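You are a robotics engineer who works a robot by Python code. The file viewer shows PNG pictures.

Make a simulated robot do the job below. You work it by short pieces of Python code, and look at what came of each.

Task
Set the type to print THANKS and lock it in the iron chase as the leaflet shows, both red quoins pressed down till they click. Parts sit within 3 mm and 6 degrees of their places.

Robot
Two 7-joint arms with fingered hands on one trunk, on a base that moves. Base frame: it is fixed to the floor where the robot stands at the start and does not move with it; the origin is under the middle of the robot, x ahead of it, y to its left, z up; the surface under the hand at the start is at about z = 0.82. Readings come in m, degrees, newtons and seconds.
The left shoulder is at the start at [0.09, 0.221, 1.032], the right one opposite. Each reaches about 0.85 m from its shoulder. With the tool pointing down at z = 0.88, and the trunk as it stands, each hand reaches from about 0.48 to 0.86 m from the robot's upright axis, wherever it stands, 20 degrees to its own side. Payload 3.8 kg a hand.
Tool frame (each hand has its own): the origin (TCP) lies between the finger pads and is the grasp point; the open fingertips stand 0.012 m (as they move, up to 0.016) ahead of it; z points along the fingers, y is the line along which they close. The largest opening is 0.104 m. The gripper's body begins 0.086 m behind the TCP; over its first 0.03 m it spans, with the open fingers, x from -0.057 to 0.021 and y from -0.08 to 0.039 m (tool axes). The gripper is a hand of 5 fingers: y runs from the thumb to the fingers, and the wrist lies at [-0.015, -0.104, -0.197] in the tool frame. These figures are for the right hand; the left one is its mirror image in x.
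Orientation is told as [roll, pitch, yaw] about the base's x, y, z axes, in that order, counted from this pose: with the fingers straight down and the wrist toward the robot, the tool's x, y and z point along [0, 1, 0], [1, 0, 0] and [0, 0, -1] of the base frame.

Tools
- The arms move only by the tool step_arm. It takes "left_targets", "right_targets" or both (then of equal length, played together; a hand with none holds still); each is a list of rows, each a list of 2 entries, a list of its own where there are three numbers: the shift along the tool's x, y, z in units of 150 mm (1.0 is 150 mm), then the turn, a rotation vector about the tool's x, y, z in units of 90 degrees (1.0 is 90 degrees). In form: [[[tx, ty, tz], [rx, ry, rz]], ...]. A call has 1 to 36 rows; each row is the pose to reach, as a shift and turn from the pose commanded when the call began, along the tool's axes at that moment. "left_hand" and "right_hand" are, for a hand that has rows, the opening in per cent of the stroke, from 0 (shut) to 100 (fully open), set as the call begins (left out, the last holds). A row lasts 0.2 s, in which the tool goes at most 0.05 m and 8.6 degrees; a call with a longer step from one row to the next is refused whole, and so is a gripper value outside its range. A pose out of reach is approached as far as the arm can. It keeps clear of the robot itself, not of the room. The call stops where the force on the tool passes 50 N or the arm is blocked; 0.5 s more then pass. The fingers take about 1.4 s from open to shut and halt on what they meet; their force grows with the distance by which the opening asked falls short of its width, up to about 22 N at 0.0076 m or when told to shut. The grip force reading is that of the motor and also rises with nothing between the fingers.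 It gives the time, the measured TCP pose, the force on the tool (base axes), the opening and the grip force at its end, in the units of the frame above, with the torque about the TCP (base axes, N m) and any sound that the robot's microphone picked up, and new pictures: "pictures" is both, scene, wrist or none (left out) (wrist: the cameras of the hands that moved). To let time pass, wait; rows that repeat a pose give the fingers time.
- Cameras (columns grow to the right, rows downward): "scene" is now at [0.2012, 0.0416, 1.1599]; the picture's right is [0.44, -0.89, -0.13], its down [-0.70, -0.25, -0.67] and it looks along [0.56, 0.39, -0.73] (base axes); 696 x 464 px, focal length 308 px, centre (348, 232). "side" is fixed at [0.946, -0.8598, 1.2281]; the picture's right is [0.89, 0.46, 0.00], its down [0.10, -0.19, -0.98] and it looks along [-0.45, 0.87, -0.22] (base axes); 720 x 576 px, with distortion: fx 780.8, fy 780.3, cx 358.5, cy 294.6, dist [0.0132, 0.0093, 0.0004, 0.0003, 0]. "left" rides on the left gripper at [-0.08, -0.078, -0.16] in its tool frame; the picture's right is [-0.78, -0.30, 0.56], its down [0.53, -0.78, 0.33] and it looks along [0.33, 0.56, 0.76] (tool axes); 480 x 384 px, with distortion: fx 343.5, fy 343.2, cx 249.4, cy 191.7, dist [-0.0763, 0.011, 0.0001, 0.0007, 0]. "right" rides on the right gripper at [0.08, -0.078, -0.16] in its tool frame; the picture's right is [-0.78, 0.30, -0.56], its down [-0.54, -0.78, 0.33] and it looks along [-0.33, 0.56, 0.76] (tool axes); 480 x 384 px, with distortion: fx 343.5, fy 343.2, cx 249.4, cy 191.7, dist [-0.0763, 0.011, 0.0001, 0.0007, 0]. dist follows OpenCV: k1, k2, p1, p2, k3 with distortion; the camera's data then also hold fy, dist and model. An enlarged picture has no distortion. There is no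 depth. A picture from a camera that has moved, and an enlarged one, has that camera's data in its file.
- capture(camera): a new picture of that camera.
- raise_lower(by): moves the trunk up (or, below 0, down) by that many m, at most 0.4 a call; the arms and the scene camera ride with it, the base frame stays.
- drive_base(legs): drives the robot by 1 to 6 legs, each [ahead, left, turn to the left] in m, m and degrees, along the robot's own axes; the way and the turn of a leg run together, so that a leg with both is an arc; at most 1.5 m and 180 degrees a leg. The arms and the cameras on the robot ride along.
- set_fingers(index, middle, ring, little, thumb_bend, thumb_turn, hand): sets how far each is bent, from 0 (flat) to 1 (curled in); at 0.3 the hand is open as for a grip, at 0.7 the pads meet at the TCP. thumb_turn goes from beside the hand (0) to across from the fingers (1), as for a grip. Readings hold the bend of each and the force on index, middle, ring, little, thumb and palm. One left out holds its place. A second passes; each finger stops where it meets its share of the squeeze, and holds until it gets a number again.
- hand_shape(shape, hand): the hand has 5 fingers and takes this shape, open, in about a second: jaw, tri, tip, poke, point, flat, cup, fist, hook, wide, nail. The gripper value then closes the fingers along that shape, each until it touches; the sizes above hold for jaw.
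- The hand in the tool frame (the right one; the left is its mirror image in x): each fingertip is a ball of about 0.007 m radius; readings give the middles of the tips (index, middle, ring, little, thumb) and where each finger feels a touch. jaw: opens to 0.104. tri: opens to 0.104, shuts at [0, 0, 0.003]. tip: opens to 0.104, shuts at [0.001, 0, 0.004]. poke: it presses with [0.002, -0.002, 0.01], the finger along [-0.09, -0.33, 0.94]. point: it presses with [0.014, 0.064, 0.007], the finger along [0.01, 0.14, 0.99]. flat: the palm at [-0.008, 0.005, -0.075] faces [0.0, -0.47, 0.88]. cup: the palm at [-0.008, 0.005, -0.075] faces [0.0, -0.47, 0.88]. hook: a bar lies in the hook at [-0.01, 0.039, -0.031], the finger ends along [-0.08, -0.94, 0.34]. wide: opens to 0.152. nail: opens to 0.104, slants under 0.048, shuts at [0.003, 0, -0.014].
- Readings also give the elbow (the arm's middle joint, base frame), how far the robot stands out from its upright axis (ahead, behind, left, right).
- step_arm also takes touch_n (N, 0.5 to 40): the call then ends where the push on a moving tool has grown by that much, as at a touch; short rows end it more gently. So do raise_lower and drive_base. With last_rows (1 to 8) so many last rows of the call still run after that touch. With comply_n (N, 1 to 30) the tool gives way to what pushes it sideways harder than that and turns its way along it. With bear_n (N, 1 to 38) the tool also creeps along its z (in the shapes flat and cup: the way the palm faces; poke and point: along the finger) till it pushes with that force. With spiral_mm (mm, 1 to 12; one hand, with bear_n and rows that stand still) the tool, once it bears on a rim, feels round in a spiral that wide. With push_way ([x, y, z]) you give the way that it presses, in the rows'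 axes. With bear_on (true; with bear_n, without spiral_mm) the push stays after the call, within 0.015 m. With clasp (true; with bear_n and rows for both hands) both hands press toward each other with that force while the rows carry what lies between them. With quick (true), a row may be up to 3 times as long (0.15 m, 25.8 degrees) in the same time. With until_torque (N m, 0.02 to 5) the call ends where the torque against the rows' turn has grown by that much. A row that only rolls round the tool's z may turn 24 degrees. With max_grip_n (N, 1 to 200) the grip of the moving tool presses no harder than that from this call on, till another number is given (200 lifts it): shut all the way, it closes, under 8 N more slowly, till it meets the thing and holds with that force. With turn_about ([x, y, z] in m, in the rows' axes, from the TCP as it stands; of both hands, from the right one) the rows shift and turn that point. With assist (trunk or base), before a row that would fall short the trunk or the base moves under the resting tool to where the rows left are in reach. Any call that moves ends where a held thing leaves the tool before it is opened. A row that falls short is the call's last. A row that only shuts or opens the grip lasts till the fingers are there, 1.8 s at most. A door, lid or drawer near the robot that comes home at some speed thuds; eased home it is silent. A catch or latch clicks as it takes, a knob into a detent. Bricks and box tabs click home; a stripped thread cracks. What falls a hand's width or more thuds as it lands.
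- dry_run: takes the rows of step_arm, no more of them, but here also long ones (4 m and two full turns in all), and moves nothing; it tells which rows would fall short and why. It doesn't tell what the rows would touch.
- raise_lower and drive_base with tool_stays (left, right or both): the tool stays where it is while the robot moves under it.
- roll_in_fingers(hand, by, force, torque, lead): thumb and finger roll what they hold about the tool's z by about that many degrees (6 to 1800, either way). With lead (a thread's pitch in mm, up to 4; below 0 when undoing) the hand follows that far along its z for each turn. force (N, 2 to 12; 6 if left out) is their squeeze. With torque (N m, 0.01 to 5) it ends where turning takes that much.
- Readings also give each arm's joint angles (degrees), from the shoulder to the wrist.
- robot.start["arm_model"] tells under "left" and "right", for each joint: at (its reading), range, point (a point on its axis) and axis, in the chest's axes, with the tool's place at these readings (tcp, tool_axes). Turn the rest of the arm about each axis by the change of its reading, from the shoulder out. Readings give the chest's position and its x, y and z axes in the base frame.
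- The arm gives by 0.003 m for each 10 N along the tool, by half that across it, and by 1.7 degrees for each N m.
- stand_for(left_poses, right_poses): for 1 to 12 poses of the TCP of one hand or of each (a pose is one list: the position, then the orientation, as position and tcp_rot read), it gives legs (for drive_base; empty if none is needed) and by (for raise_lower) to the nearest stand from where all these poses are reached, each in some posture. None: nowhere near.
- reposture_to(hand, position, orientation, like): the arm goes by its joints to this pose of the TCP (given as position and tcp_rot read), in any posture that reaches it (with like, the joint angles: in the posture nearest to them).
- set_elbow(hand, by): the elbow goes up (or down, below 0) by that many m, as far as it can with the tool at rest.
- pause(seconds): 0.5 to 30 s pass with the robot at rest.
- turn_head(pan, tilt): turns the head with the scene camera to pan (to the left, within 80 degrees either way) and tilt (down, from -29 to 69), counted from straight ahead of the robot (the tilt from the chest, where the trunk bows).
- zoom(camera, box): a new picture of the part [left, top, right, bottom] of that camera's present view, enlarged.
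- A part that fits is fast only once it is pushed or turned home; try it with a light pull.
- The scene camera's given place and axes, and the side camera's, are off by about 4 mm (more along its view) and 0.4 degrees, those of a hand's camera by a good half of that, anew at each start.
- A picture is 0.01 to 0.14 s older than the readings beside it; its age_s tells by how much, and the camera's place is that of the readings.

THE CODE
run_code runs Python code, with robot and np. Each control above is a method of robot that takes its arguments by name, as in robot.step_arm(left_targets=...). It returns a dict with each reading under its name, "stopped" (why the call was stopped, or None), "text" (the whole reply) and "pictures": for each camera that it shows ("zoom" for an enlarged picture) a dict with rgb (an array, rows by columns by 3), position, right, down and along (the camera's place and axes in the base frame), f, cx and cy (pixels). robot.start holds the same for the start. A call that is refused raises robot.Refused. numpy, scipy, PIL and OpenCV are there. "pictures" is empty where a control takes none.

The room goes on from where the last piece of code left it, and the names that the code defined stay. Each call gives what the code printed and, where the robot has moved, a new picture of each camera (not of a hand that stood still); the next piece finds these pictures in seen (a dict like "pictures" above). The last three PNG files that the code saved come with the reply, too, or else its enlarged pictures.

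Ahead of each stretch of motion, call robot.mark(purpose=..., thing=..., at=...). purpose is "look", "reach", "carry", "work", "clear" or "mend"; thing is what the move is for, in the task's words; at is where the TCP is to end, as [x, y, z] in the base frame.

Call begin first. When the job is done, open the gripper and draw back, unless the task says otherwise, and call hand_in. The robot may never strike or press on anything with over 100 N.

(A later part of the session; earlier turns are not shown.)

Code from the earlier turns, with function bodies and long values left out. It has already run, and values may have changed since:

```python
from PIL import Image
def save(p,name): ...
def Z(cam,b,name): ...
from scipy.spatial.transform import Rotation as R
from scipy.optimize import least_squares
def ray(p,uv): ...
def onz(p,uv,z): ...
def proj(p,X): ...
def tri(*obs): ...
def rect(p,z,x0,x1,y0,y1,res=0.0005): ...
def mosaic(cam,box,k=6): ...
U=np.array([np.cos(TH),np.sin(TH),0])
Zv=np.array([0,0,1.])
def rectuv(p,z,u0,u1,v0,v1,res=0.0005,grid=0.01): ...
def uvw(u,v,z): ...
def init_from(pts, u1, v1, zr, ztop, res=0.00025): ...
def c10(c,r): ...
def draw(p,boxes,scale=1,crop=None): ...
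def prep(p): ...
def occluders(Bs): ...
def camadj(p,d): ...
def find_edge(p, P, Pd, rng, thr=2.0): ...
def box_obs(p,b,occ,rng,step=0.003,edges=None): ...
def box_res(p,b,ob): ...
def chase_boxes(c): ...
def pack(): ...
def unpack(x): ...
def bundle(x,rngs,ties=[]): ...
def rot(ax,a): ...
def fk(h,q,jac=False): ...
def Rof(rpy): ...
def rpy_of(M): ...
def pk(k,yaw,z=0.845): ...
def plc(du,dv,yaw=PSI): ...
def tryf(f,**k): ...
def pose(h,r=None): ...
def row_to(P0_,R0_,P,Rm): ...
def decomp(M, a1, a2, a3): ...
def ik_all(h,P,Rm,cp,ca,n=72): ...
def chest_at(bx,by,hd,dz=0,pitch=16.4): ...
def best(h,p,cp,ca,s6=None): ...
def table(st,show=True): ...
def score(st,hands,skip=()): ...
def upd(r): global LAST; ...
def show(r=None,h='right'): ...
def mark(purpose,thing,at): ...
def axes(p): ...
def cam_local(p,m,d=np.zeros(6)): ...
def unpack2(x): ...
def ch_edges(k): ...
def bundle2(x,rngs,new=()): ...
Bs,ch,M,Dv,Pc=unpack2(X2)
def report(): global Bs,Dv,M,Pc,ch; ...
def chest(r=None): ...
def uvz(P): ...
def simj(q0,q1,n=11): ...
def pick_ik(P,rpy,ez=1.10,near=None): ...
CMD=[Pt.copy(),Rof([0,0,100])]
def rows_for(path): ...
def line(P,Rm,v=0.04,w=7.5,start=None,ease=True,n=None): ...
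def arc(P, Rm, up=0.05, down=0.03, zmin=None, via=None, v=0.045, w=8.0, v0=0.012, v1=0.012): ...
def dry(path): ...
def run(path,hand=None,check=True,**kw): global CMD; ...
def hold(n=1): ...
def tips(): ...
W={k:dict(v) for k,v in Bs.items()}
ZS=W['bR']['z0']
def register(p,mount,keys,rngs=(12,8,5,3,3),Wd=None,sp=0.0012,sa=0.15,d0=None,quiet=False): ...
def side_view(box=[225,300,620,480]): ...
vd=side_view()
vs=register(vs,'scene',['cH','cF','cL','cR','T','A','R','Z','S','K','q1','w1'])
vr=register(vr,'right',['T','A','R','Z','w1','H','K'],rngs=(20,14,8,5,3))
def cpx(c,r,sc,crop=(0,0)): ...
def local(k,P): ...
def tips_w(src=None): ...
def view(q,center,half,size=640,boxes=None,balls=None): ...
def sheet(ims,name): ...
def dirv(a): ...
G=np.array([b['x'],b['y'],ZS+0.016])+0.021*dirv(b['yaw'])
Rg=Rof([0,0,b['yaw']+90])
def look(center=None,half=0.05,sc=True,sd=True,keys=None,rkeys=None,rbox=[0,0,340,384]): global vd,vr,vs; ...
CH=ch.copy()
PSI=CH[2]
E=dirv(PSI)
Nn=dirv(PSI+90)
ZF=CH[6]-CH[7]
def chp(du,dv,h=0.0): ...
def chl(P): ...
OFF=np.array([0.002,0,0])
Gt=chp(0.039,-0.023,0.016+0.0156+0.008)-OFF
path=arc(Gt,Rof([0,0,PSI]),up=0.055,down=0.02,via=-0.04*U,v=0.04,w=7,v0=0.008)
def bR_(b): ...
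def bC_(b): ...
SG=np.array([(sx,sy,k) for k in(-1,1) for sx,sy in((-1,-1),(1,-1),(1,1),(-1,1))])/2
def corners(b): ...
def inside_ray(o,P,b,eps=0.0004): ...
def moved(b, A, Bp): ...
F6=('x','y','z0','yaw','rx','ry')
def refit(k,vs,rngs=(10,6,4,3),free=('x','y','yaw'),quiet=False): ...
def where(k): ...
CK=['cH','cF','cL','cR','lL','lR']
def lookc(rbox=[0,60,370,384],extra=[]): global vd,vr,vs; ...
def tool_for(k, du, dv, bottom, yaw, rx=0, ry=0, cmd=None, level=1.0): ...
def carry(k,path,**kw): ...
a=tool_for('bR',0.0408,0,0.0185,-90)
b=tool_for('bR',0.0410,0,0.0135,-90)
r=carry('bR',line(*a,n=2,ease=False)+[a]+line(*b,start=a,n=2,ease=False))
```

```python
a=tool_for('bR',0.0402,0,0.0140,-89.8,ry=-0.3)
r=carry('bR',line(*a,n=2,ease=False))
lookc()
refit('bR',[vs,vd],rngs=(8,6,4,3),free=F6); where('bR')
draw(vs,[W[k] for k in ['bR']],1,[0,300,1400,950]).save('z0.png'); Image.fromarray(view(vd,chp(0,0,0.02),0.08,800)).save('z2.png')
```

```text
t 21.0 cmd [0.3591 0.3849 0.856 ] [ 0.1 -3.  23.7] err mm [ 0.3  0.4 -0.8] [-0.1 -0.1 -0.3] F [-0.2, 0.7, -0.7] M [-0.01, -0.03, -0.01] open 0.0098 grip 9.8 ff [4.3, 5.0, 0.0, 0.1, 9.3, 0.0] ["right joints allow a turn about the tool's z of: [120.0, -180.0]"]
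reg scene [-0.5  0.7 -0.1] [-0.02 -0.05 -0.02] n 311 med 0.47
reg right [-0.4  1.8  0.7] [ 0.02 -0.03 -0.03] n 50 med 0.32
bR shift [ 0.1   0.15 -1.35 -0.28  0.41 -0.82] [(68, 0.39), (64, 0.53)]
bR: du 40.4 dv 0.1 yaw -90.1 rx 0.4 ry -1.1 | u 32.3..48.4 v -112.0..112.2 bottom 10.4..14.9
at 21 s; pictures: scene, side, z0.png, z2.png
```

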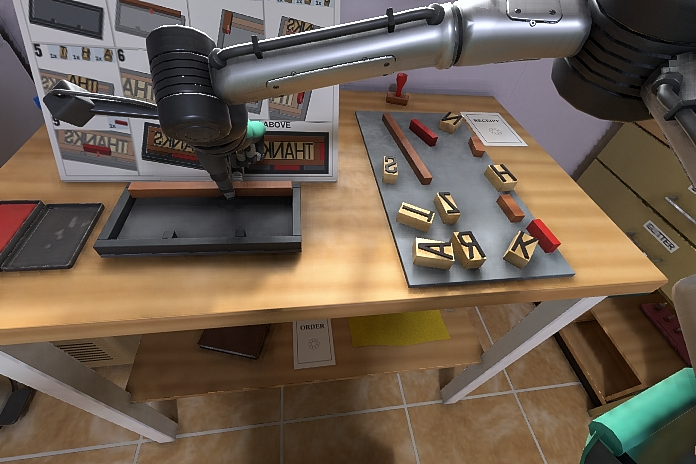

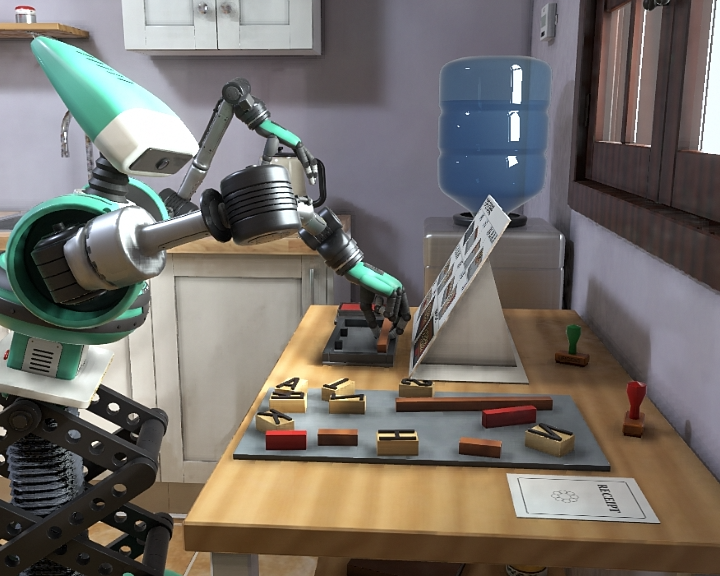

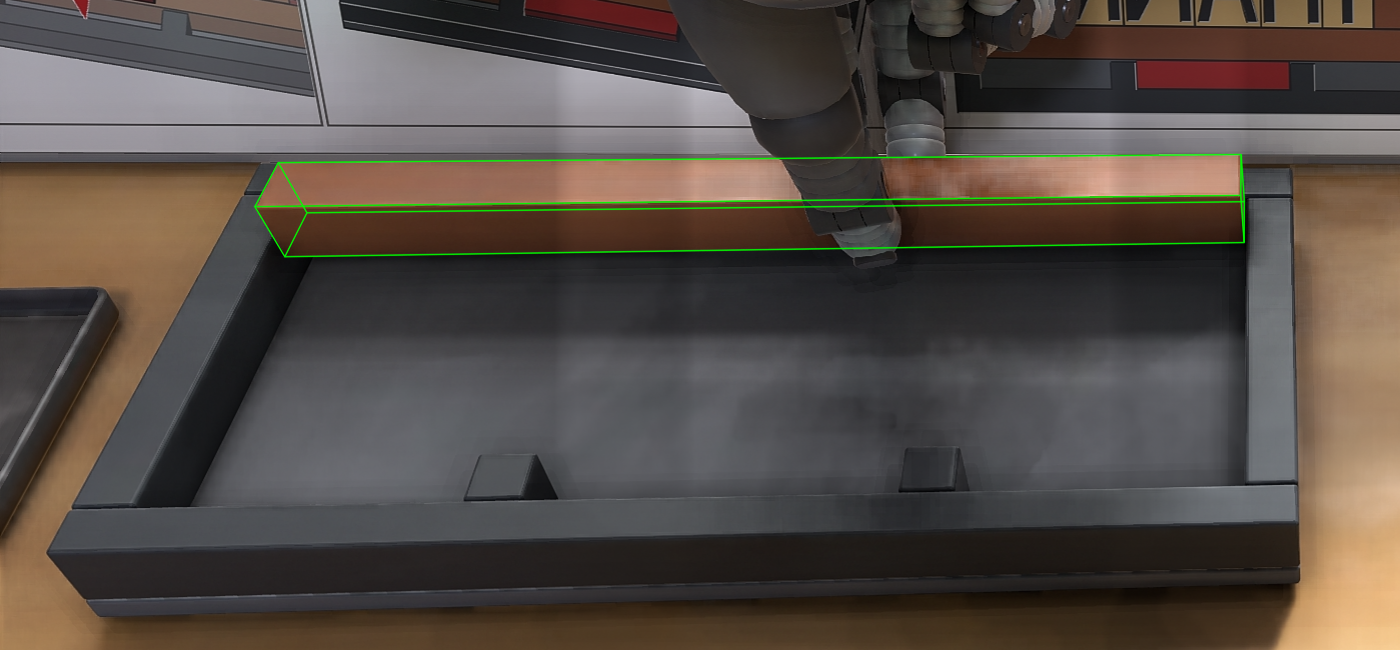

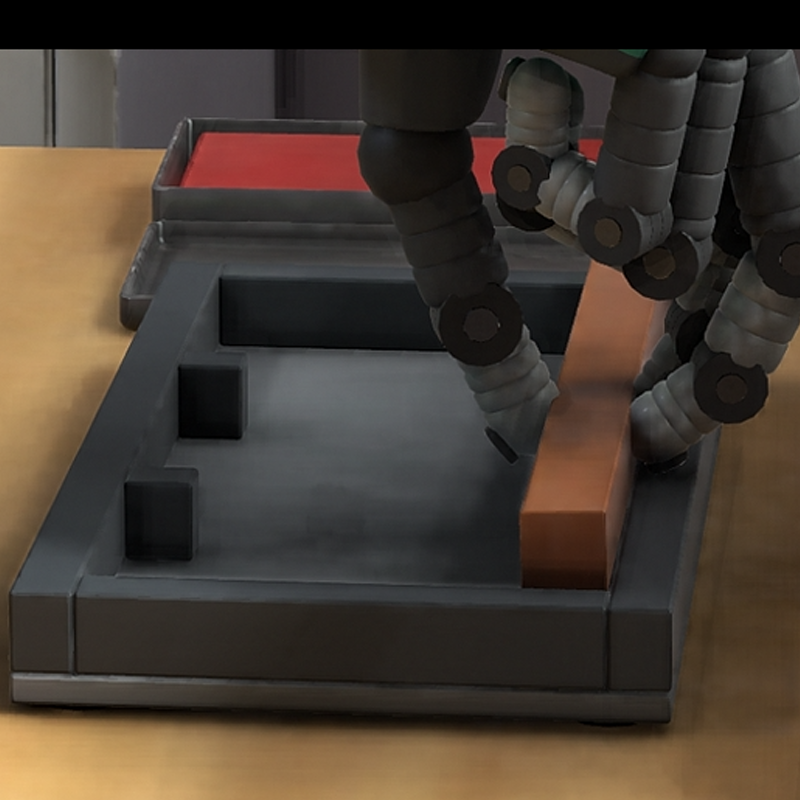

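```python
r=carry('bR',line(CMD[0]+0.0013*E-0.002*Zv,CMD[1],n=2,ease=False))
mark('clear','long wooden bar for the head of the chase',CMD[0])
r=run(hold(1),hand=20)
def seat(k,du,dv,yaw):
    c=chp(du,dv); W[k].update(x=c[0],y=c[1],z0=ZF,yaw=PSI+yaw,rx=0.,ry=0.)
seat('bR',0.041,0,-90)
lookc()
refit('bR',[vs,vd],rngs=(12,8,6,4,3)); where('bR')
draw(vs,[W[k] for k in ['bR']],1,[0,300,1400,950]).save('z0.png'); Image.fromarray(view(vd,chp(0,0,0.02),0.08,800)).save('z2.png')
```

```text
t 21.6 cmd [0.3603 0.3854 0.854 ] [ 0.1 -3.  23.7] err mm [0.1 0.3 2.4] [-0.1 -0.1 -0.3] F [-0.9, 0.0, 1.0] M [0.0, -0.02, 0.03] open 0.0097 grip 9.3 ff [4.0, 6.4, 0.1, 0.0, 10.3, 0.0] ["right joints allow a turn about the tool's z of: [120.0, -180.0]"]
t 23.1 cmd [0.3603 0.3854 0.854 ] [ 0.1 -3.  23.7] err mm [0.4 0.9 0.8] [-0.1 -0.1 -0.3] F [-0.1, 0.1, 1.2] M [-0.06, 0.01, 0.01] open 0.0237 grip 0.0 ff [0.0, 1.5, 0.0, 0.0, 0.0, 0.0] ["right joints allow a turn about the tool's z of: [120.0, -180.0]"]
reg scene [-0.5  0.5 -0.1] [-0.01 -0.08 -0.02] n 331 med 0.47
reg right [-0.   0.9  1.3] [-0.07 -0.06  0.08] n 56 med 0.49
bR shift [ 0.28 -0.   -0.  ] [(70, 0.35), (36, 0.42)]
bR: du 41.3 dv -0.1 yaw -90.0 rx 0.0 ry 0.0 | u 33.4..49.1 v -112.1..111.9 bottom 0.0..0.0
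at 23 s; pictures: scene, right, side, z0.png, z2.png
```

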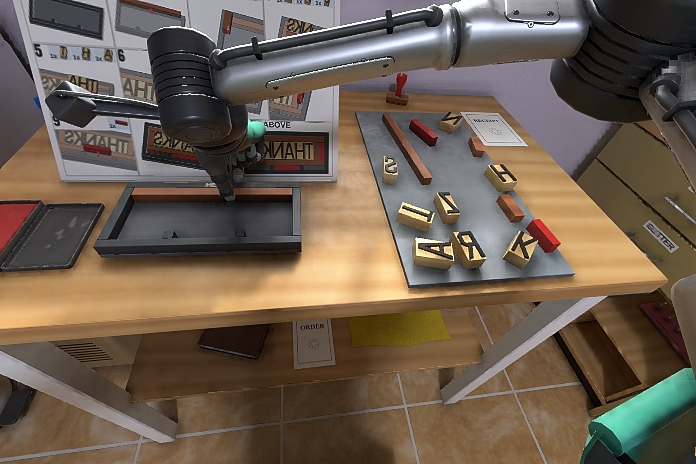

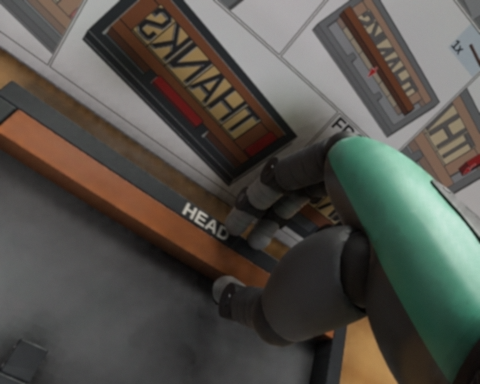

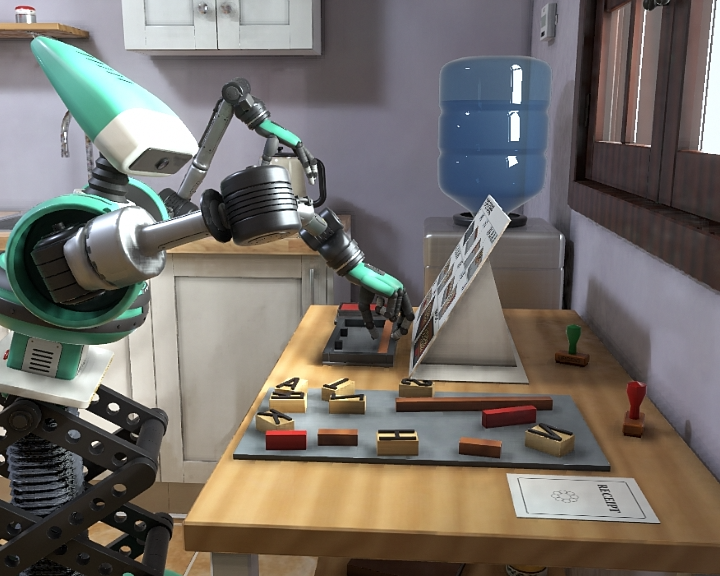

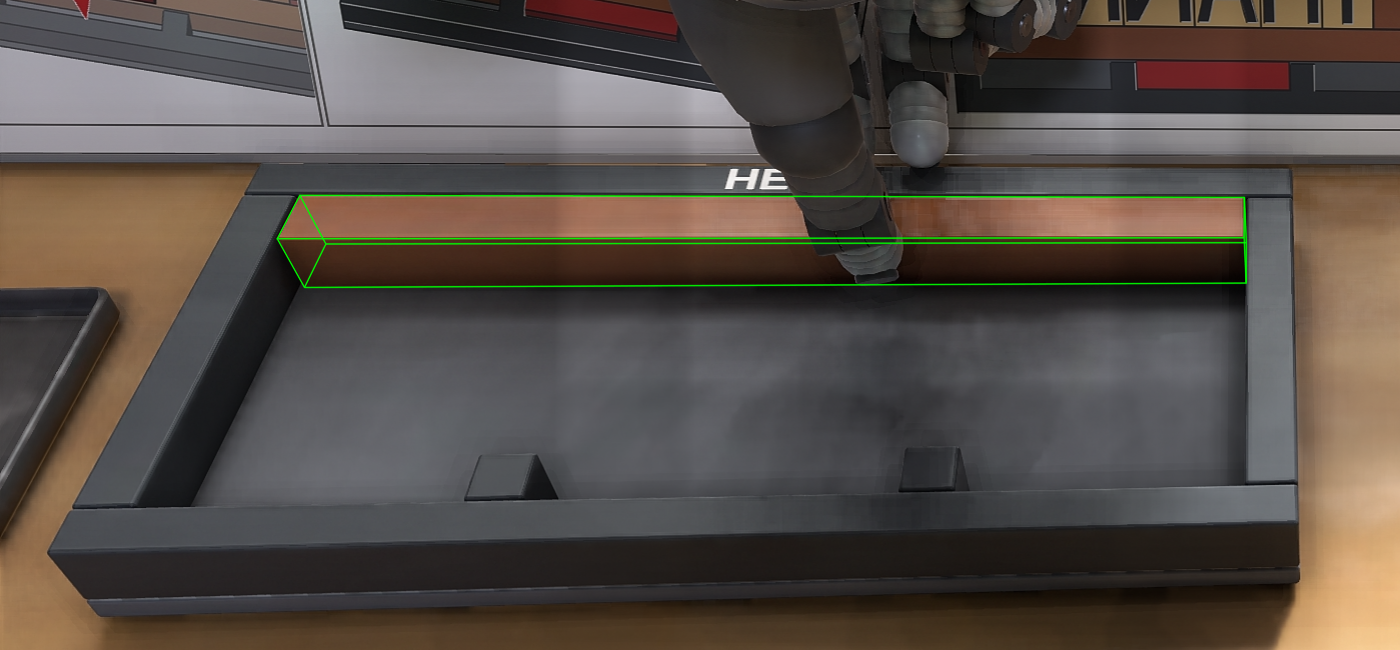

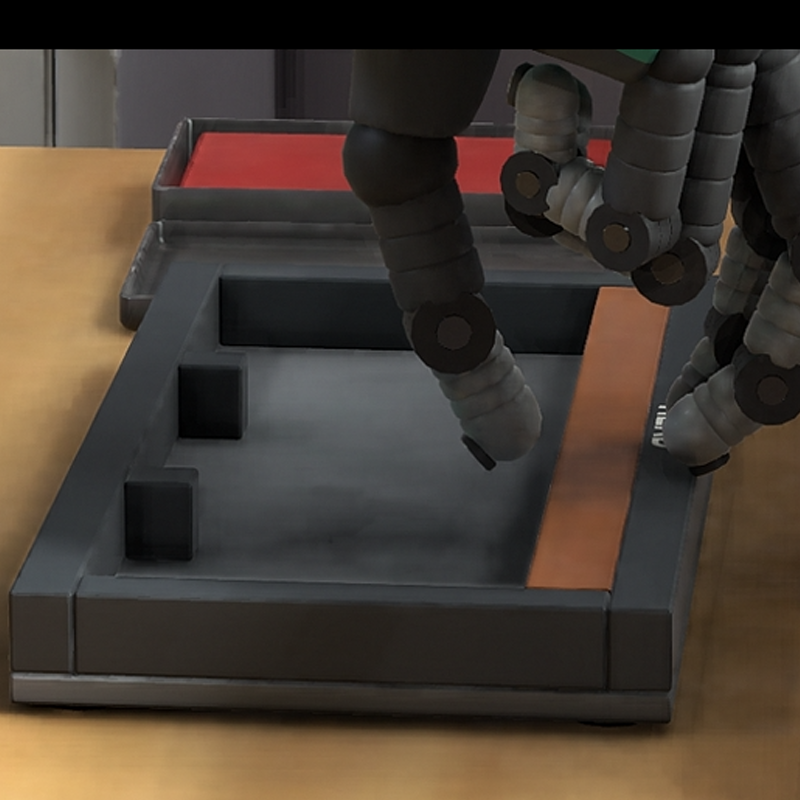

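```python
def tcp_seen():
    # the tool's pose in the pictures' world, from the registered hand camera
    P,Rm=pose('right'); d=vr['d']; dR=R.from_rotvec(d[3:]).as_matrix(); c=vr['position']-d[:3]
    return c+d[:3]+dR@(P-c), dR@Rm
def hover(k,yaw_off,h=0.047,hand=None,shift=(0,0),**kw):
    b=W[k]; yaw=b['yaw']+yaw_off
    P=np.array([b['x'],b['y'],ZS+h])+shift[0]*dirv(b['yaw'])+shift[1]*dirv(b['yaw']+90)-OFF
    return run(arc(P,Rof([0,0,yaw]),**kw),hand=hand)
def lookp(k,rkeys=None,half=0.05):
    global vs,vr,vd
    keys=[q for q in W if q not in('lL','lR',k)]
    vs=register(mosaic('scene',[85,105,570,295]),'scene',keys,rngs=(8,5,3,3))
    vr=register(mosaic('right',[0,0,370,384],k=4),'right',rkeys or list(W),rngs=(24,16,10,6,4,3)); vr['k']=2
    vd=side_view()
    refit(k,[vs,vr,vd],rngs=(5,3))
    T_=tcp_seen(); print('seen-cmd',np.round((T_[0]-CMD[0])*1000,1),np.round(R.from_matrix(T_[1]@CMD[1].T).as_rotvec(degrees=True),2),'tcp in part',np.round(local(k,T_[0])[0]*1000,1))
    sheet([view(q,(CMD[0]+bC_(W[k]))/2,half,560,balls=tips_w(T_),boxes=[W[k]]) for q in(vs,vr,vd)],'z0.png')
b=W['w1']; mark('reach','short wooden block for the left side',[b['x'],b['y'],ZS+0.0175])
r=hover('w1',90,hand=32,up=0.045,down=0.02,via=-0.03*U,v1=0.02)
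lookp('w1')
```

```text
t 26.4 cmd [ 0.4928 -0.0382  0.8737] [  0.   0. 115.] err mm [-0.3  0.5  0.4] [ 0.1 -0.2 -0.2] F [0.2, -0.1, 0.1] M [-0.01, -0.03, 0.06] open 0.0338 grip 0.1 ff [0.0, 0.0, 0.0, 0.0, 0.1, 0.1] ["right joints allow a turn about the tool's z of: [170.0, -100.0]"]
reg scene [-0.1  0.2 -0. ] [0.01 0.01 0.  ] n 1053 med 0.35
reg right [ 0.7 -1.3  0.3] [ 0.   -0.08 -0.08] n 566 med 0.55
w1 shift [ 0.01 -0.06  0.15] [(68, 0.29), (67, 0.49), (71, 0.21)]
seen-cmd [ 0.7 -0.8  0.8] [ 0.09 -0.26 -0.33] tcp in part [-1.4 -0.1 47.8]
at 26 s; pictures: scene, right, side, z0.png
```

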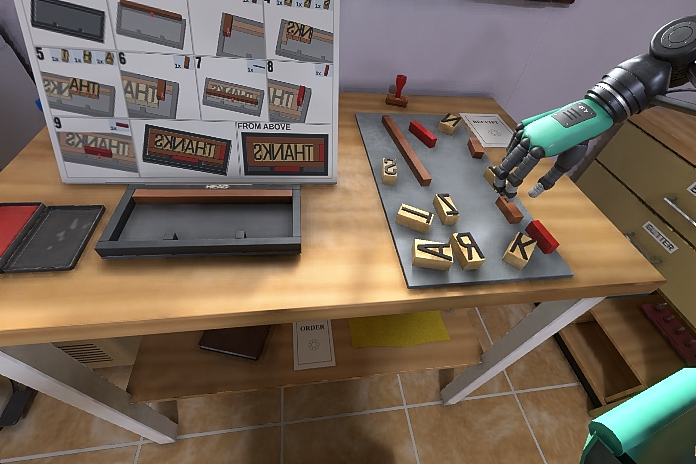

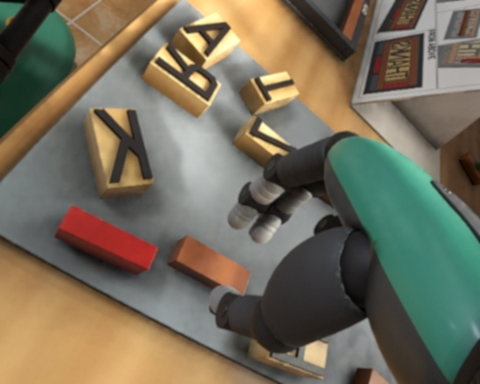

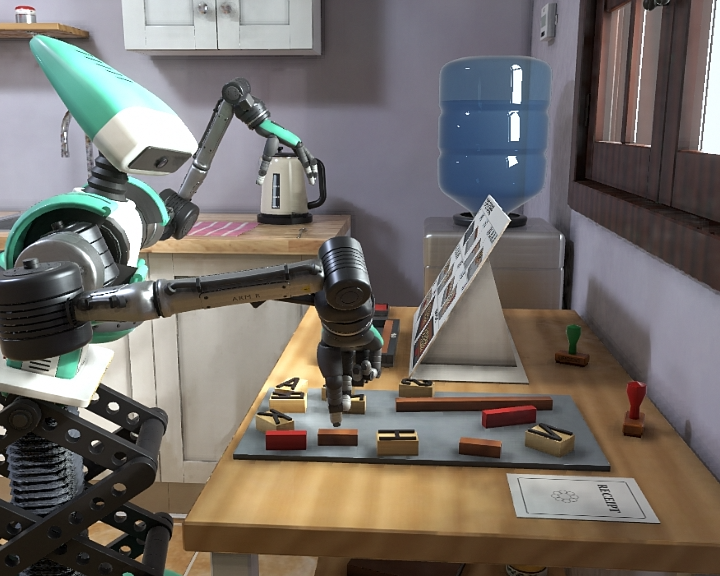

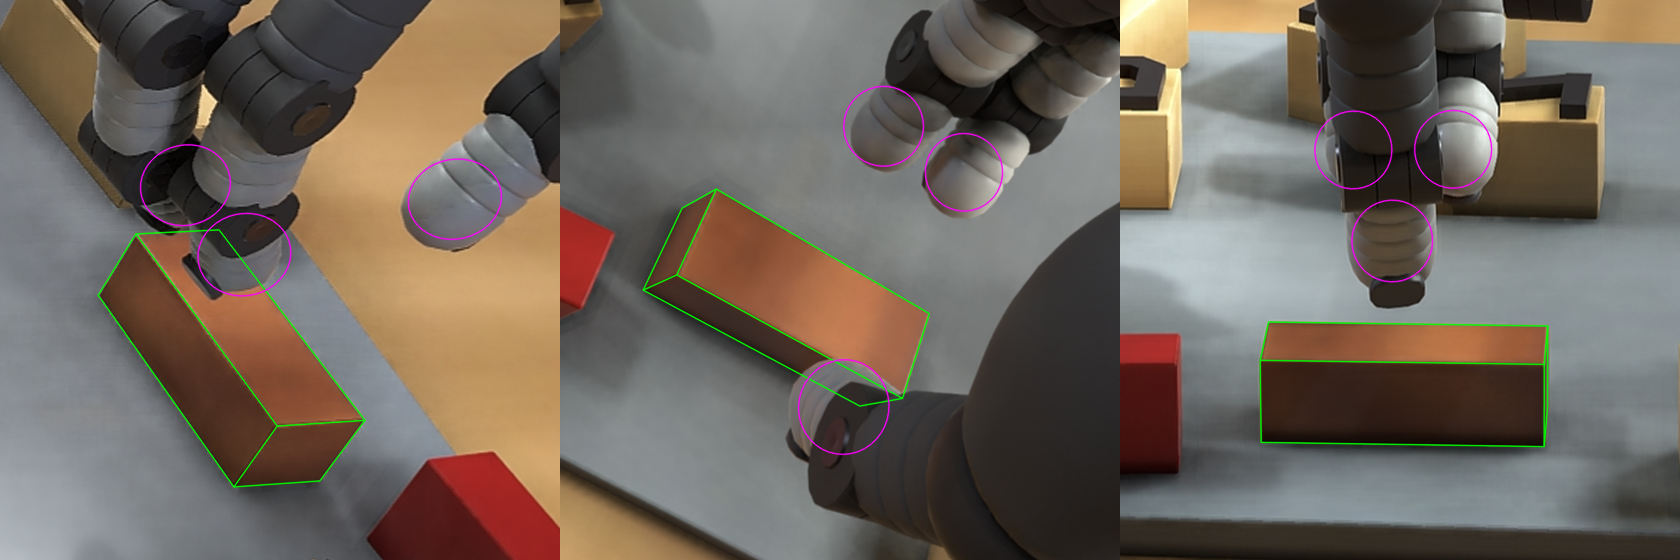

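```python
def grasp(k,h,shift=(0,0),grip=10,close=True):
    global GR
    b=W[k]; T_=tcp_seen(); tgt=np.array([b['x'],b['y'],ZS+h])+shift[0]*dirv(b['yaw'])+shift[1]*dirv(b['yaw']+90)
    e=T_[0]-CMD[0]; P=tgt-e; GR=e
    mid=np.r_[P[:2],CMD[0][2]-0.4*(CMD[0][2]-P[2])]
    r=run([(mid,CMD[1]),(P+[0,0,0.006],CMD[1]),(P,CMD[1])])
    if close:
        r=run(hold(1),hand=0,max_grip_n=grip); print(tips())
    return r
r=grasp('w1',0.018)
assert 0.010<r['right_opening']<0.02
a=tool_for('w1',0.006,0.1015,0.021,0)
mark('carry','short wooden block for the left side',tool_for('w1',0.0078,0.1035,0.011,0)[0])
r=carry('w1',arc(*a,up=0.05,down=0.02,via=-0.02*U,v=0.045,v0=0.008))
def lookh(k,rngs=(24,16,10,6,4,3),extra=None,cams='srd',free=F6):
    lookc(extra=[q for q in PLACED] if extra is None else extra)
    V_={'s':vs,'r':vr,'d':vd}
    refit(k,[V_[c] for c in cams],rngs=rngs,free=free); where(k)
    T_=tcp_seen(); print('seen-cmd',np.round((T_[0]-CMD[0])*1000,1),'tcp in chase',np.round(chl(T_[0])[0]*1000,1))
    sheet([view(q,bC_(W[k]),0.05,560,boxes=[W[k]]) for q in(vs,vr,vd)],'z0.png')
PLACED=['bR']
lookh('w1')
```

```text
t 27.4 cmd [ 0.4941 -0.0375  0.8438] [  0.   0. 115.] err mm [0.6 0.  0.2] [-0.1 -0.2 -0.1] F [-0.2, -0.1, -0.9] M [-0.05, -0.01, -0.04] open 0.0338 grip 0.1 ff [0.0, 0.0, 0.0, 0.0, 0.0, 0.0] ["right joints allow a turn about the tool's z of: [230.0, -100.0]"]
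t 28.7 cmd [ 0.4941 -0.0375  0.8438] [  0.   0. 115.] err mm [0.5 0.1 0.5] [-0.1 -0.3 -0.1] F [0.2, 0.5, 0.7] M [0.02, -0.01, -0.03] open 0.015 grip 9.3 ff [0.8, 0.0, 0.1, 0.0, 1.0, 0.0] ["right joints allow a turn about the tool's z of: [230.0, -100.0]"]
[[ 0.0093  0.0113  0.0037]
 [-0.0081  0.0128  0.0029]
 [-0.0254 -0.0067 -0.0544]
 [-0.0363 -0.0079 -0.0619]
 [-0.0002 -0.02    0.0031]]
t 32.7 cmd [0.2825 0.4906 0.8647] [  0.    0.  111.5] err mm [ 0.9  0.8 -0.9] [-0.   0.1 -0. ] F [0.4, -0.1, 0.1] M [-0.02, 0.03, -0.01] open 0.0142 grip 10.1 ff [4.6, 5.3, 0.0, 0.0, 10.0, 0.0] ["right joints allow a turn about the tool's z of: [140.0, -50.0]"]
reg scene [-0.3  0.6  0. ] [-0.02 -0.03 -0.04] n 364 med 0.51
reg right [ 0.8 -0.1  0.7] [ 0.02 -0.09  0.14] n 71 med 0.98
w1 shift [ 0.51 -0.94 -0.96 -1.16 -0.75  1.65] [(58, 0.36), (51, 0.9), (67, 0.32)]
w1: du 6.1 dv 100.4 yaw -1.2 rx -0.7 ry 1.7 | u -19.5..31.7 v 91.0..109.9 bottom 19.2..20.9
seen-cmd [ 1.7  0.9 -0. ] tcp in chase [  7.5 102.6  38.1]
at 33 s; pictures: scene, right, side, z0.png
```

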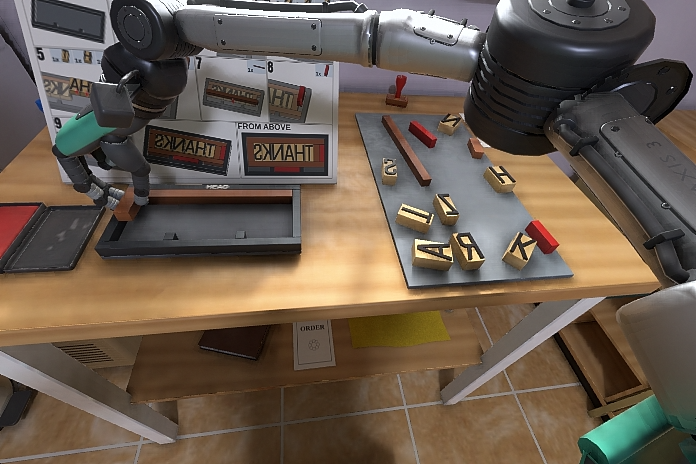

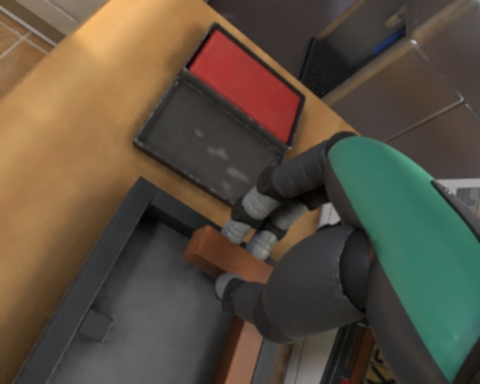

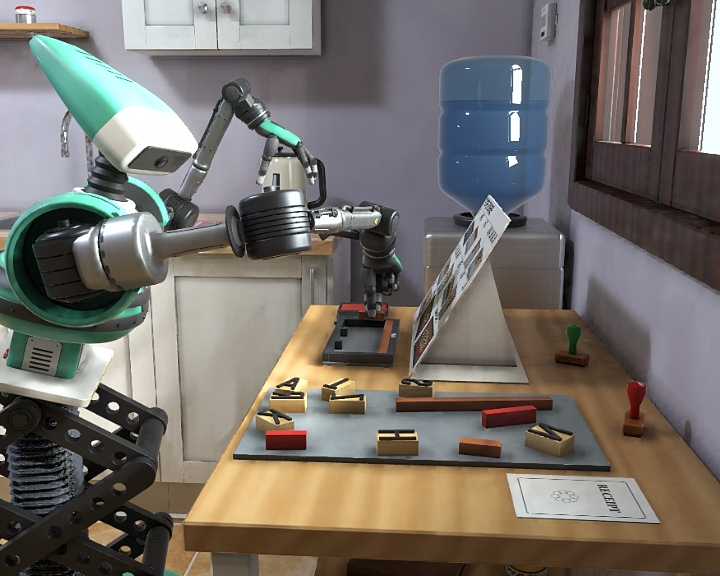

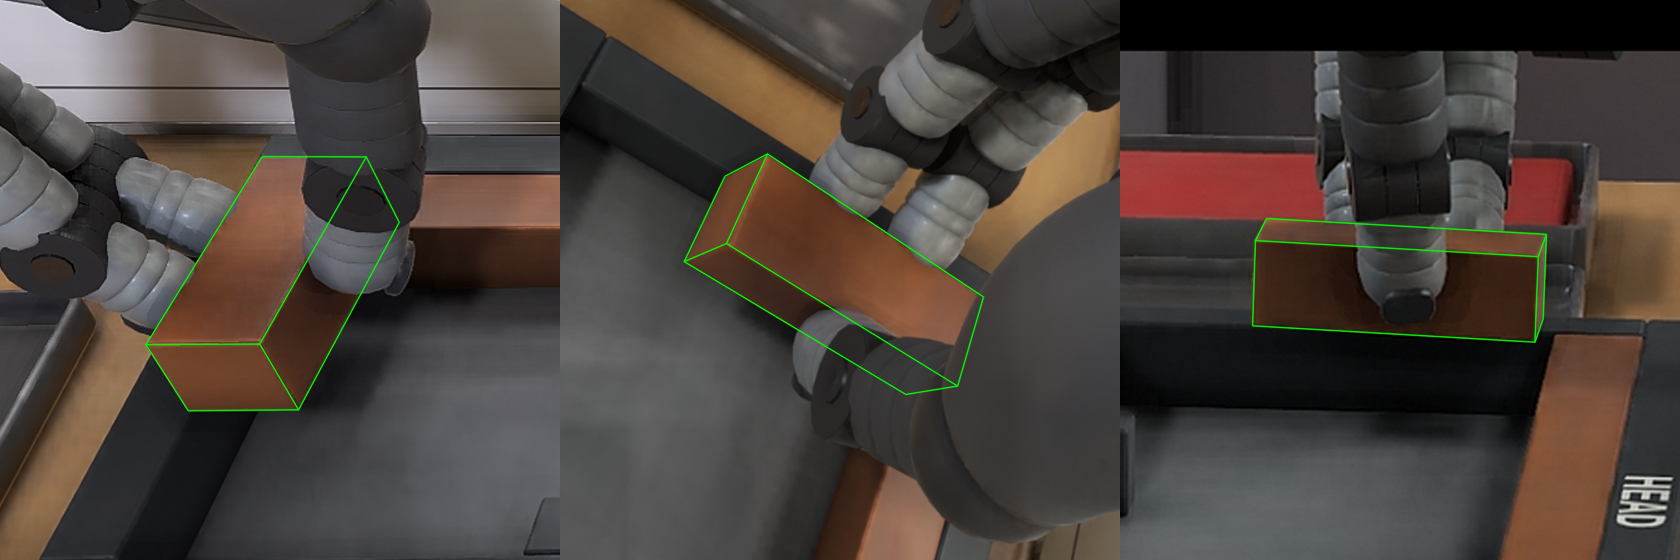

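```python
a=tool_for('w1',0.0068,0.1023,0.0135,0); b=tool_for('w1',0.0082,0.1040,0.0118,0)
r=carry('w1',line(*a,n=2,ease=False)+line(*b,start=a,n=2,ease=False))
lookh('w1',rngs=(8,6,4,3))
```

```text
t 33.7 cmd [0.2829 0.4945 0.8565] [ -1.7  -0.7 112.7] err mm [0.3 0.  0.4] [ 0.1 -0.  -0.3] F [-0.1, -2.0, 0.1] M [-0.05, -0.01, -0.01] open 0.0142 grip 10.6 ff [4.4, 4.9, 0.0, 0.0, 10.6, 0.0] ["right joints allow a turn about the tool's z of: [140.0, -50.0]"]
reg scene [-0.   0.9 -0.1] [-0.03 -0.02 -0.02] n 380 med 0.55
reg right [1.9 0.9 1.4] [ 0.06 -0.07  0.14] n 68 med 0.45
w1 shift [-0.13 -0.4   1.41 -0.21 -0.27  0.91] [(57, 0.28), (50, 0.86), (65, 0.39)]
w1: du 7.9 dv 103.7 yaw -0.2 rx -0.3 ry 0.9 | u -17.4..33.3 v 94.7..112.6 bottom 12.8..13.7
seen-cmd [2.2 1.2 2. ] tcp in chase [  9.8 106.1  32. ]
at 34 s; pictures: scene, right, side, z0.png
```

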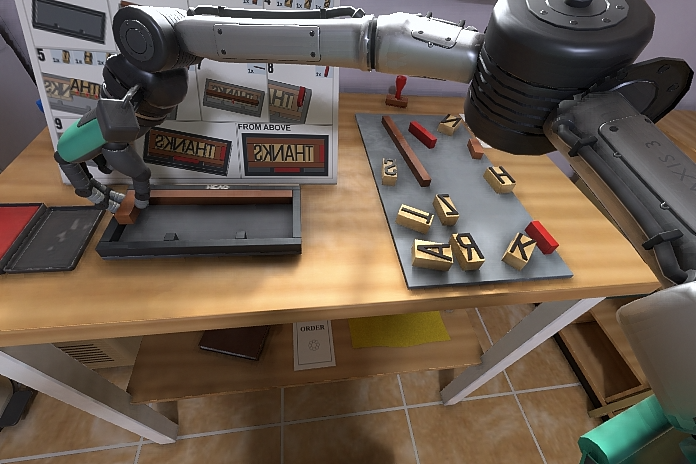

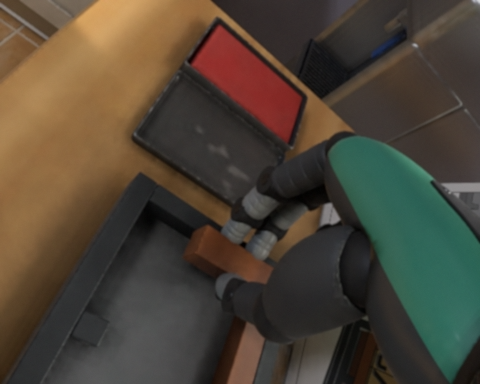

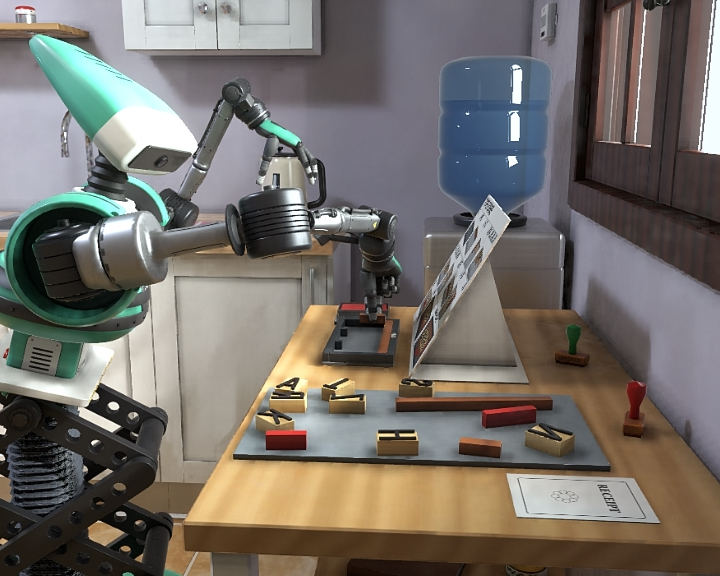

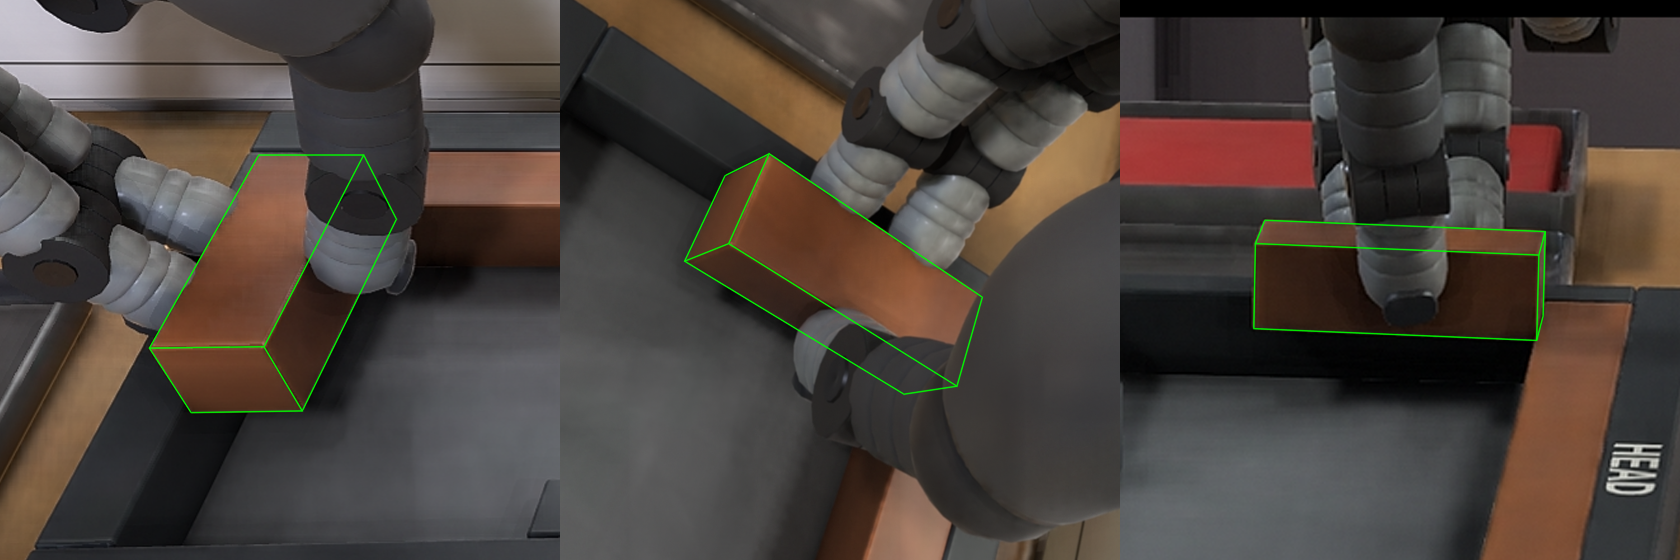

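```python
r=carry('w1',line(CMD[0]-0.002*Zv,CMD[1],n=1,ease=False))
mark('clear','short wooden block for the left side',CMD[0])
r=run(hold(1),hand=23)
seat('w1',0.0079,0.1037,0); PLACED.append('w1')
lookc(extra=['bR']); refit('w1',[vs,vr,vd],rngs=(10,6,4,3)); where('w1')
sheet([view(q,bC_(W['w1']),0.05,560,boxes=[W['w1']]) for q in(vs,vr,vd)],'z1.png')
```

```text
t 34.2 cmd [0.2829 0.4945 0.8545] [ -1.7  -0.7 112.7] err mm [-0.2 -0.3  2.4] [ 0.1 -0.  -0.3] F [-0.2, -1.4, 1.0] M [0.0, -0.01, -0.02] open 0.0142 grip 10.4 ff [4.5, 5.0, 0.0, 0.1, 10.7, 0.1] ["right joints allow a turn about the tool's z of: [140.0, -50.0]"]
t 35.4 cmd [0.2829 0.4945 0.8545] [ -1.7  -0.7 112.7] err mm [0.5 0.6 1.2] [ 0.1  0.1 -0.3] F [0.1, -0.3, 0.5] M [-0.01, 0.02, -0.02] open 0.0222 grip 0.0 ff [0.8, 0.0, 0.1, 0.1, 0.0, 0.0] ["right joints allow a turn about the tool's z of: [140.0, -50.0]"]
reg scene [-0.4  0.8  0. ] [-0.02 -0.03 -0.03] n 388 med 0.5
reg right [0.9 0.4 0.9] [-0.   -0.08  0.07] n 76 med 0.62
w1 shift [-1.56 -2.46  1.94] [(59, 0.18), (57, 0.49), (65, 0.42)]
w1: du 5.5 dv 102.0 yaw 1.9 rx 0.0 ry 0.0 | u -20.0..31.1 v 92.3..111.7 bottom 0.0..0.0
at 35 s; pictures: scene, right, side, z1.png
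```

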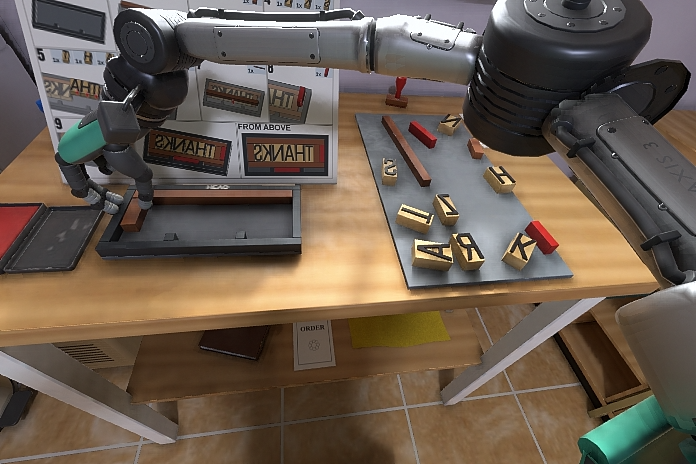

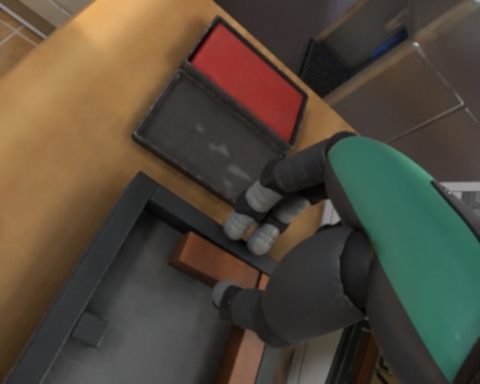

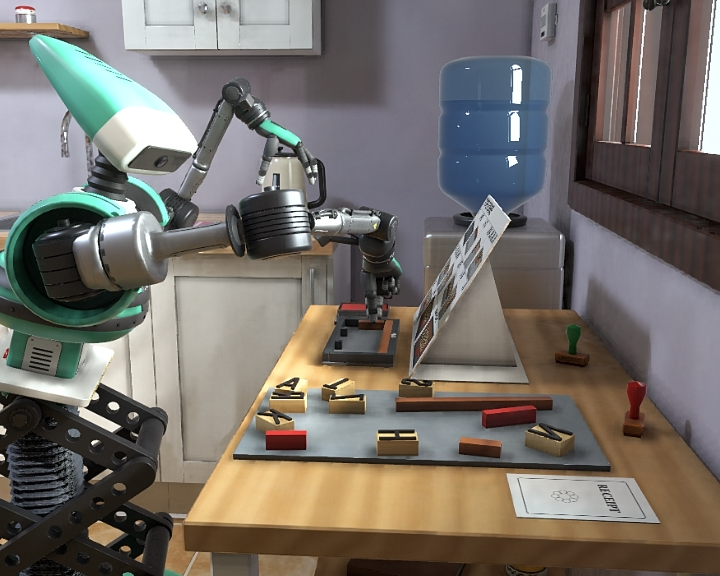

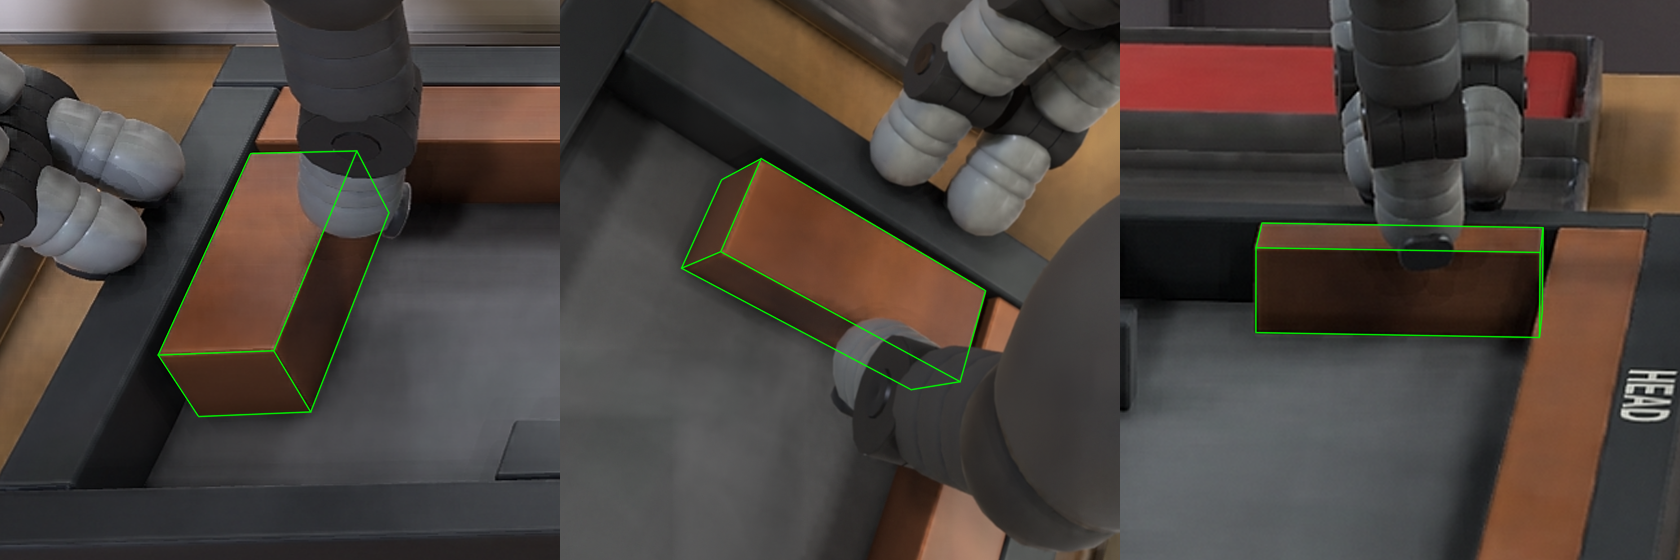

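```python
T_=tcp_seen(); th=chl(tips_w(T_))*1000; print(th)
sh=(0.005-th[2,0]/1000)*E+(0.1015-th[2,1]/1000)*Nn
mark('mend','short wooden block for the left side',CMD[0]+sh+0.004*E+0.0025*Nn)
P=CMD[0].copy(); Rm=CMD[1]
r=run([(P+0.004*Zv+0.2*sh,Rm),(P+0.004*Zv+0.9*sh,Rm),(P+sh,Rm)])
P=CMD[0].copy(); dd=0.0045*E+0.003*Nn
r=run([(P,Rm),(P+0.33*dd,Rm),(P+0.67*dd,Rm),(P+dd,Rm)],bear_n=2.5)
print(r['text'][-900:])
lookc(extra=['bR']); refit('w1',[vs,vr,vd],rngs=(14,10,6,4,3)); where('w1')
sheet([view(q,bC_(W['w1']),0.05,560,boxes=[W['w1']]) for q in(vs,vr,vd)],'z1.png')
```

```text
[[  0.8123 123.4497  26.7844]
 [ 17.129  122.4688  26.9409]
 [  9.0008  86.4523  26.8464]]
t 36.5 cmd [0.2736 0.507  0.8545] [ -1.7  -0.7 112.7] err mm [-0.8 -0.6  1.4] [ 0.1  0.1 -0.3] F [-0.3, -0.9, 3.3] M [-0.08, -0.04, -0.04] open 0.024 grip 0.1 ff [0.0, 0.0, 0.1, 0.1, 3.1, 0.0] ["right joints allow a turn about the tool's z of: [130.0, -50.0]"]
t 37.5 cmd [0.2767 0.5114 0.8545] [ -1.7  -0.7 112.7] err mm [ 0.3 -0.9  1.9] [ 0.1 -0.  -0.3] F [-0.3, -0.2, 3.0] M [-0.07, -0.03, -0.04] open 0.0244 grip 0.0 ff [0.0, 0.0, 0.1, 0.0, 2.7, 0.1] ["right joints allow a turn about the tool's z of: [130.0, -40.0]"]
wrist_force: [-0.3, -0.2, 3.0]
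right_moment: [-0.07, -0.03, -0.04]
right_opening: 0.0244
right_gripper_force: 0.0
right_shape: tri
right_bend: [0.61, 0.61, 0.96, 0.96, 0.61, 1.0]
right_finger forces: [0.0, 0.0, 0.1, 0.0, 2.7, 0.1]
right_fingertips: [[0.009, 0.0189, 0.0036], [-0.0088, 0.0169, 0.0039], [-0.0242, -0.007, -0.0564], [-0.0365, -0.0083, -0.0616], [0.0005, -0.0199, 0.003]]
right_touch: [-, -, -, -, [0.0042, -0.0242, 0.0117]]
right_joint angles: [117.3, 10.5, -102.8, 71.3, 116.6, -47.6, -23.8]
right_elbow: [0.323, 0.0896, 1.0818]
right joints allow a turn about the tool's z of: [130.0, -40.0]
trunk travel left (down, up): [-0.126, 0.331]
robot x, y, heading: [-0.1271, 0.0673, 35.9]
stands out: [0.651, 0.381, 0.572, 0.345]
chest position: [-0.0849, 0.0967, 1.0439]
chest axes: [[0.7773, 0.5633, -0.2803], [-0.5868, 0.8097, 0.0], [0.227, 0.1645, 0.9599]]
head pan, tilt: [-21.9, 33.0]
reg scene [-0.5  0.7  0. ] [-0.02 -0.03 -0.02] n 377 med 0.46
reg right [ 0.2 -0.   0.2] [-0.02  0.03  0.03] n 71 med 0.42
w1 shift [1.19 1.35 0.3 ] [(66, 0.28), (59, 0.53), (62, 0.47)]
w1: du 7.2 dv 102.8 yaw 2.2 rx 0.0 ry 0.0 | u -18.4..32.7 v 93.0..112.6 bottom 0.0..0.0
at 38 s; pictures: scene, right, side, z1.png
```

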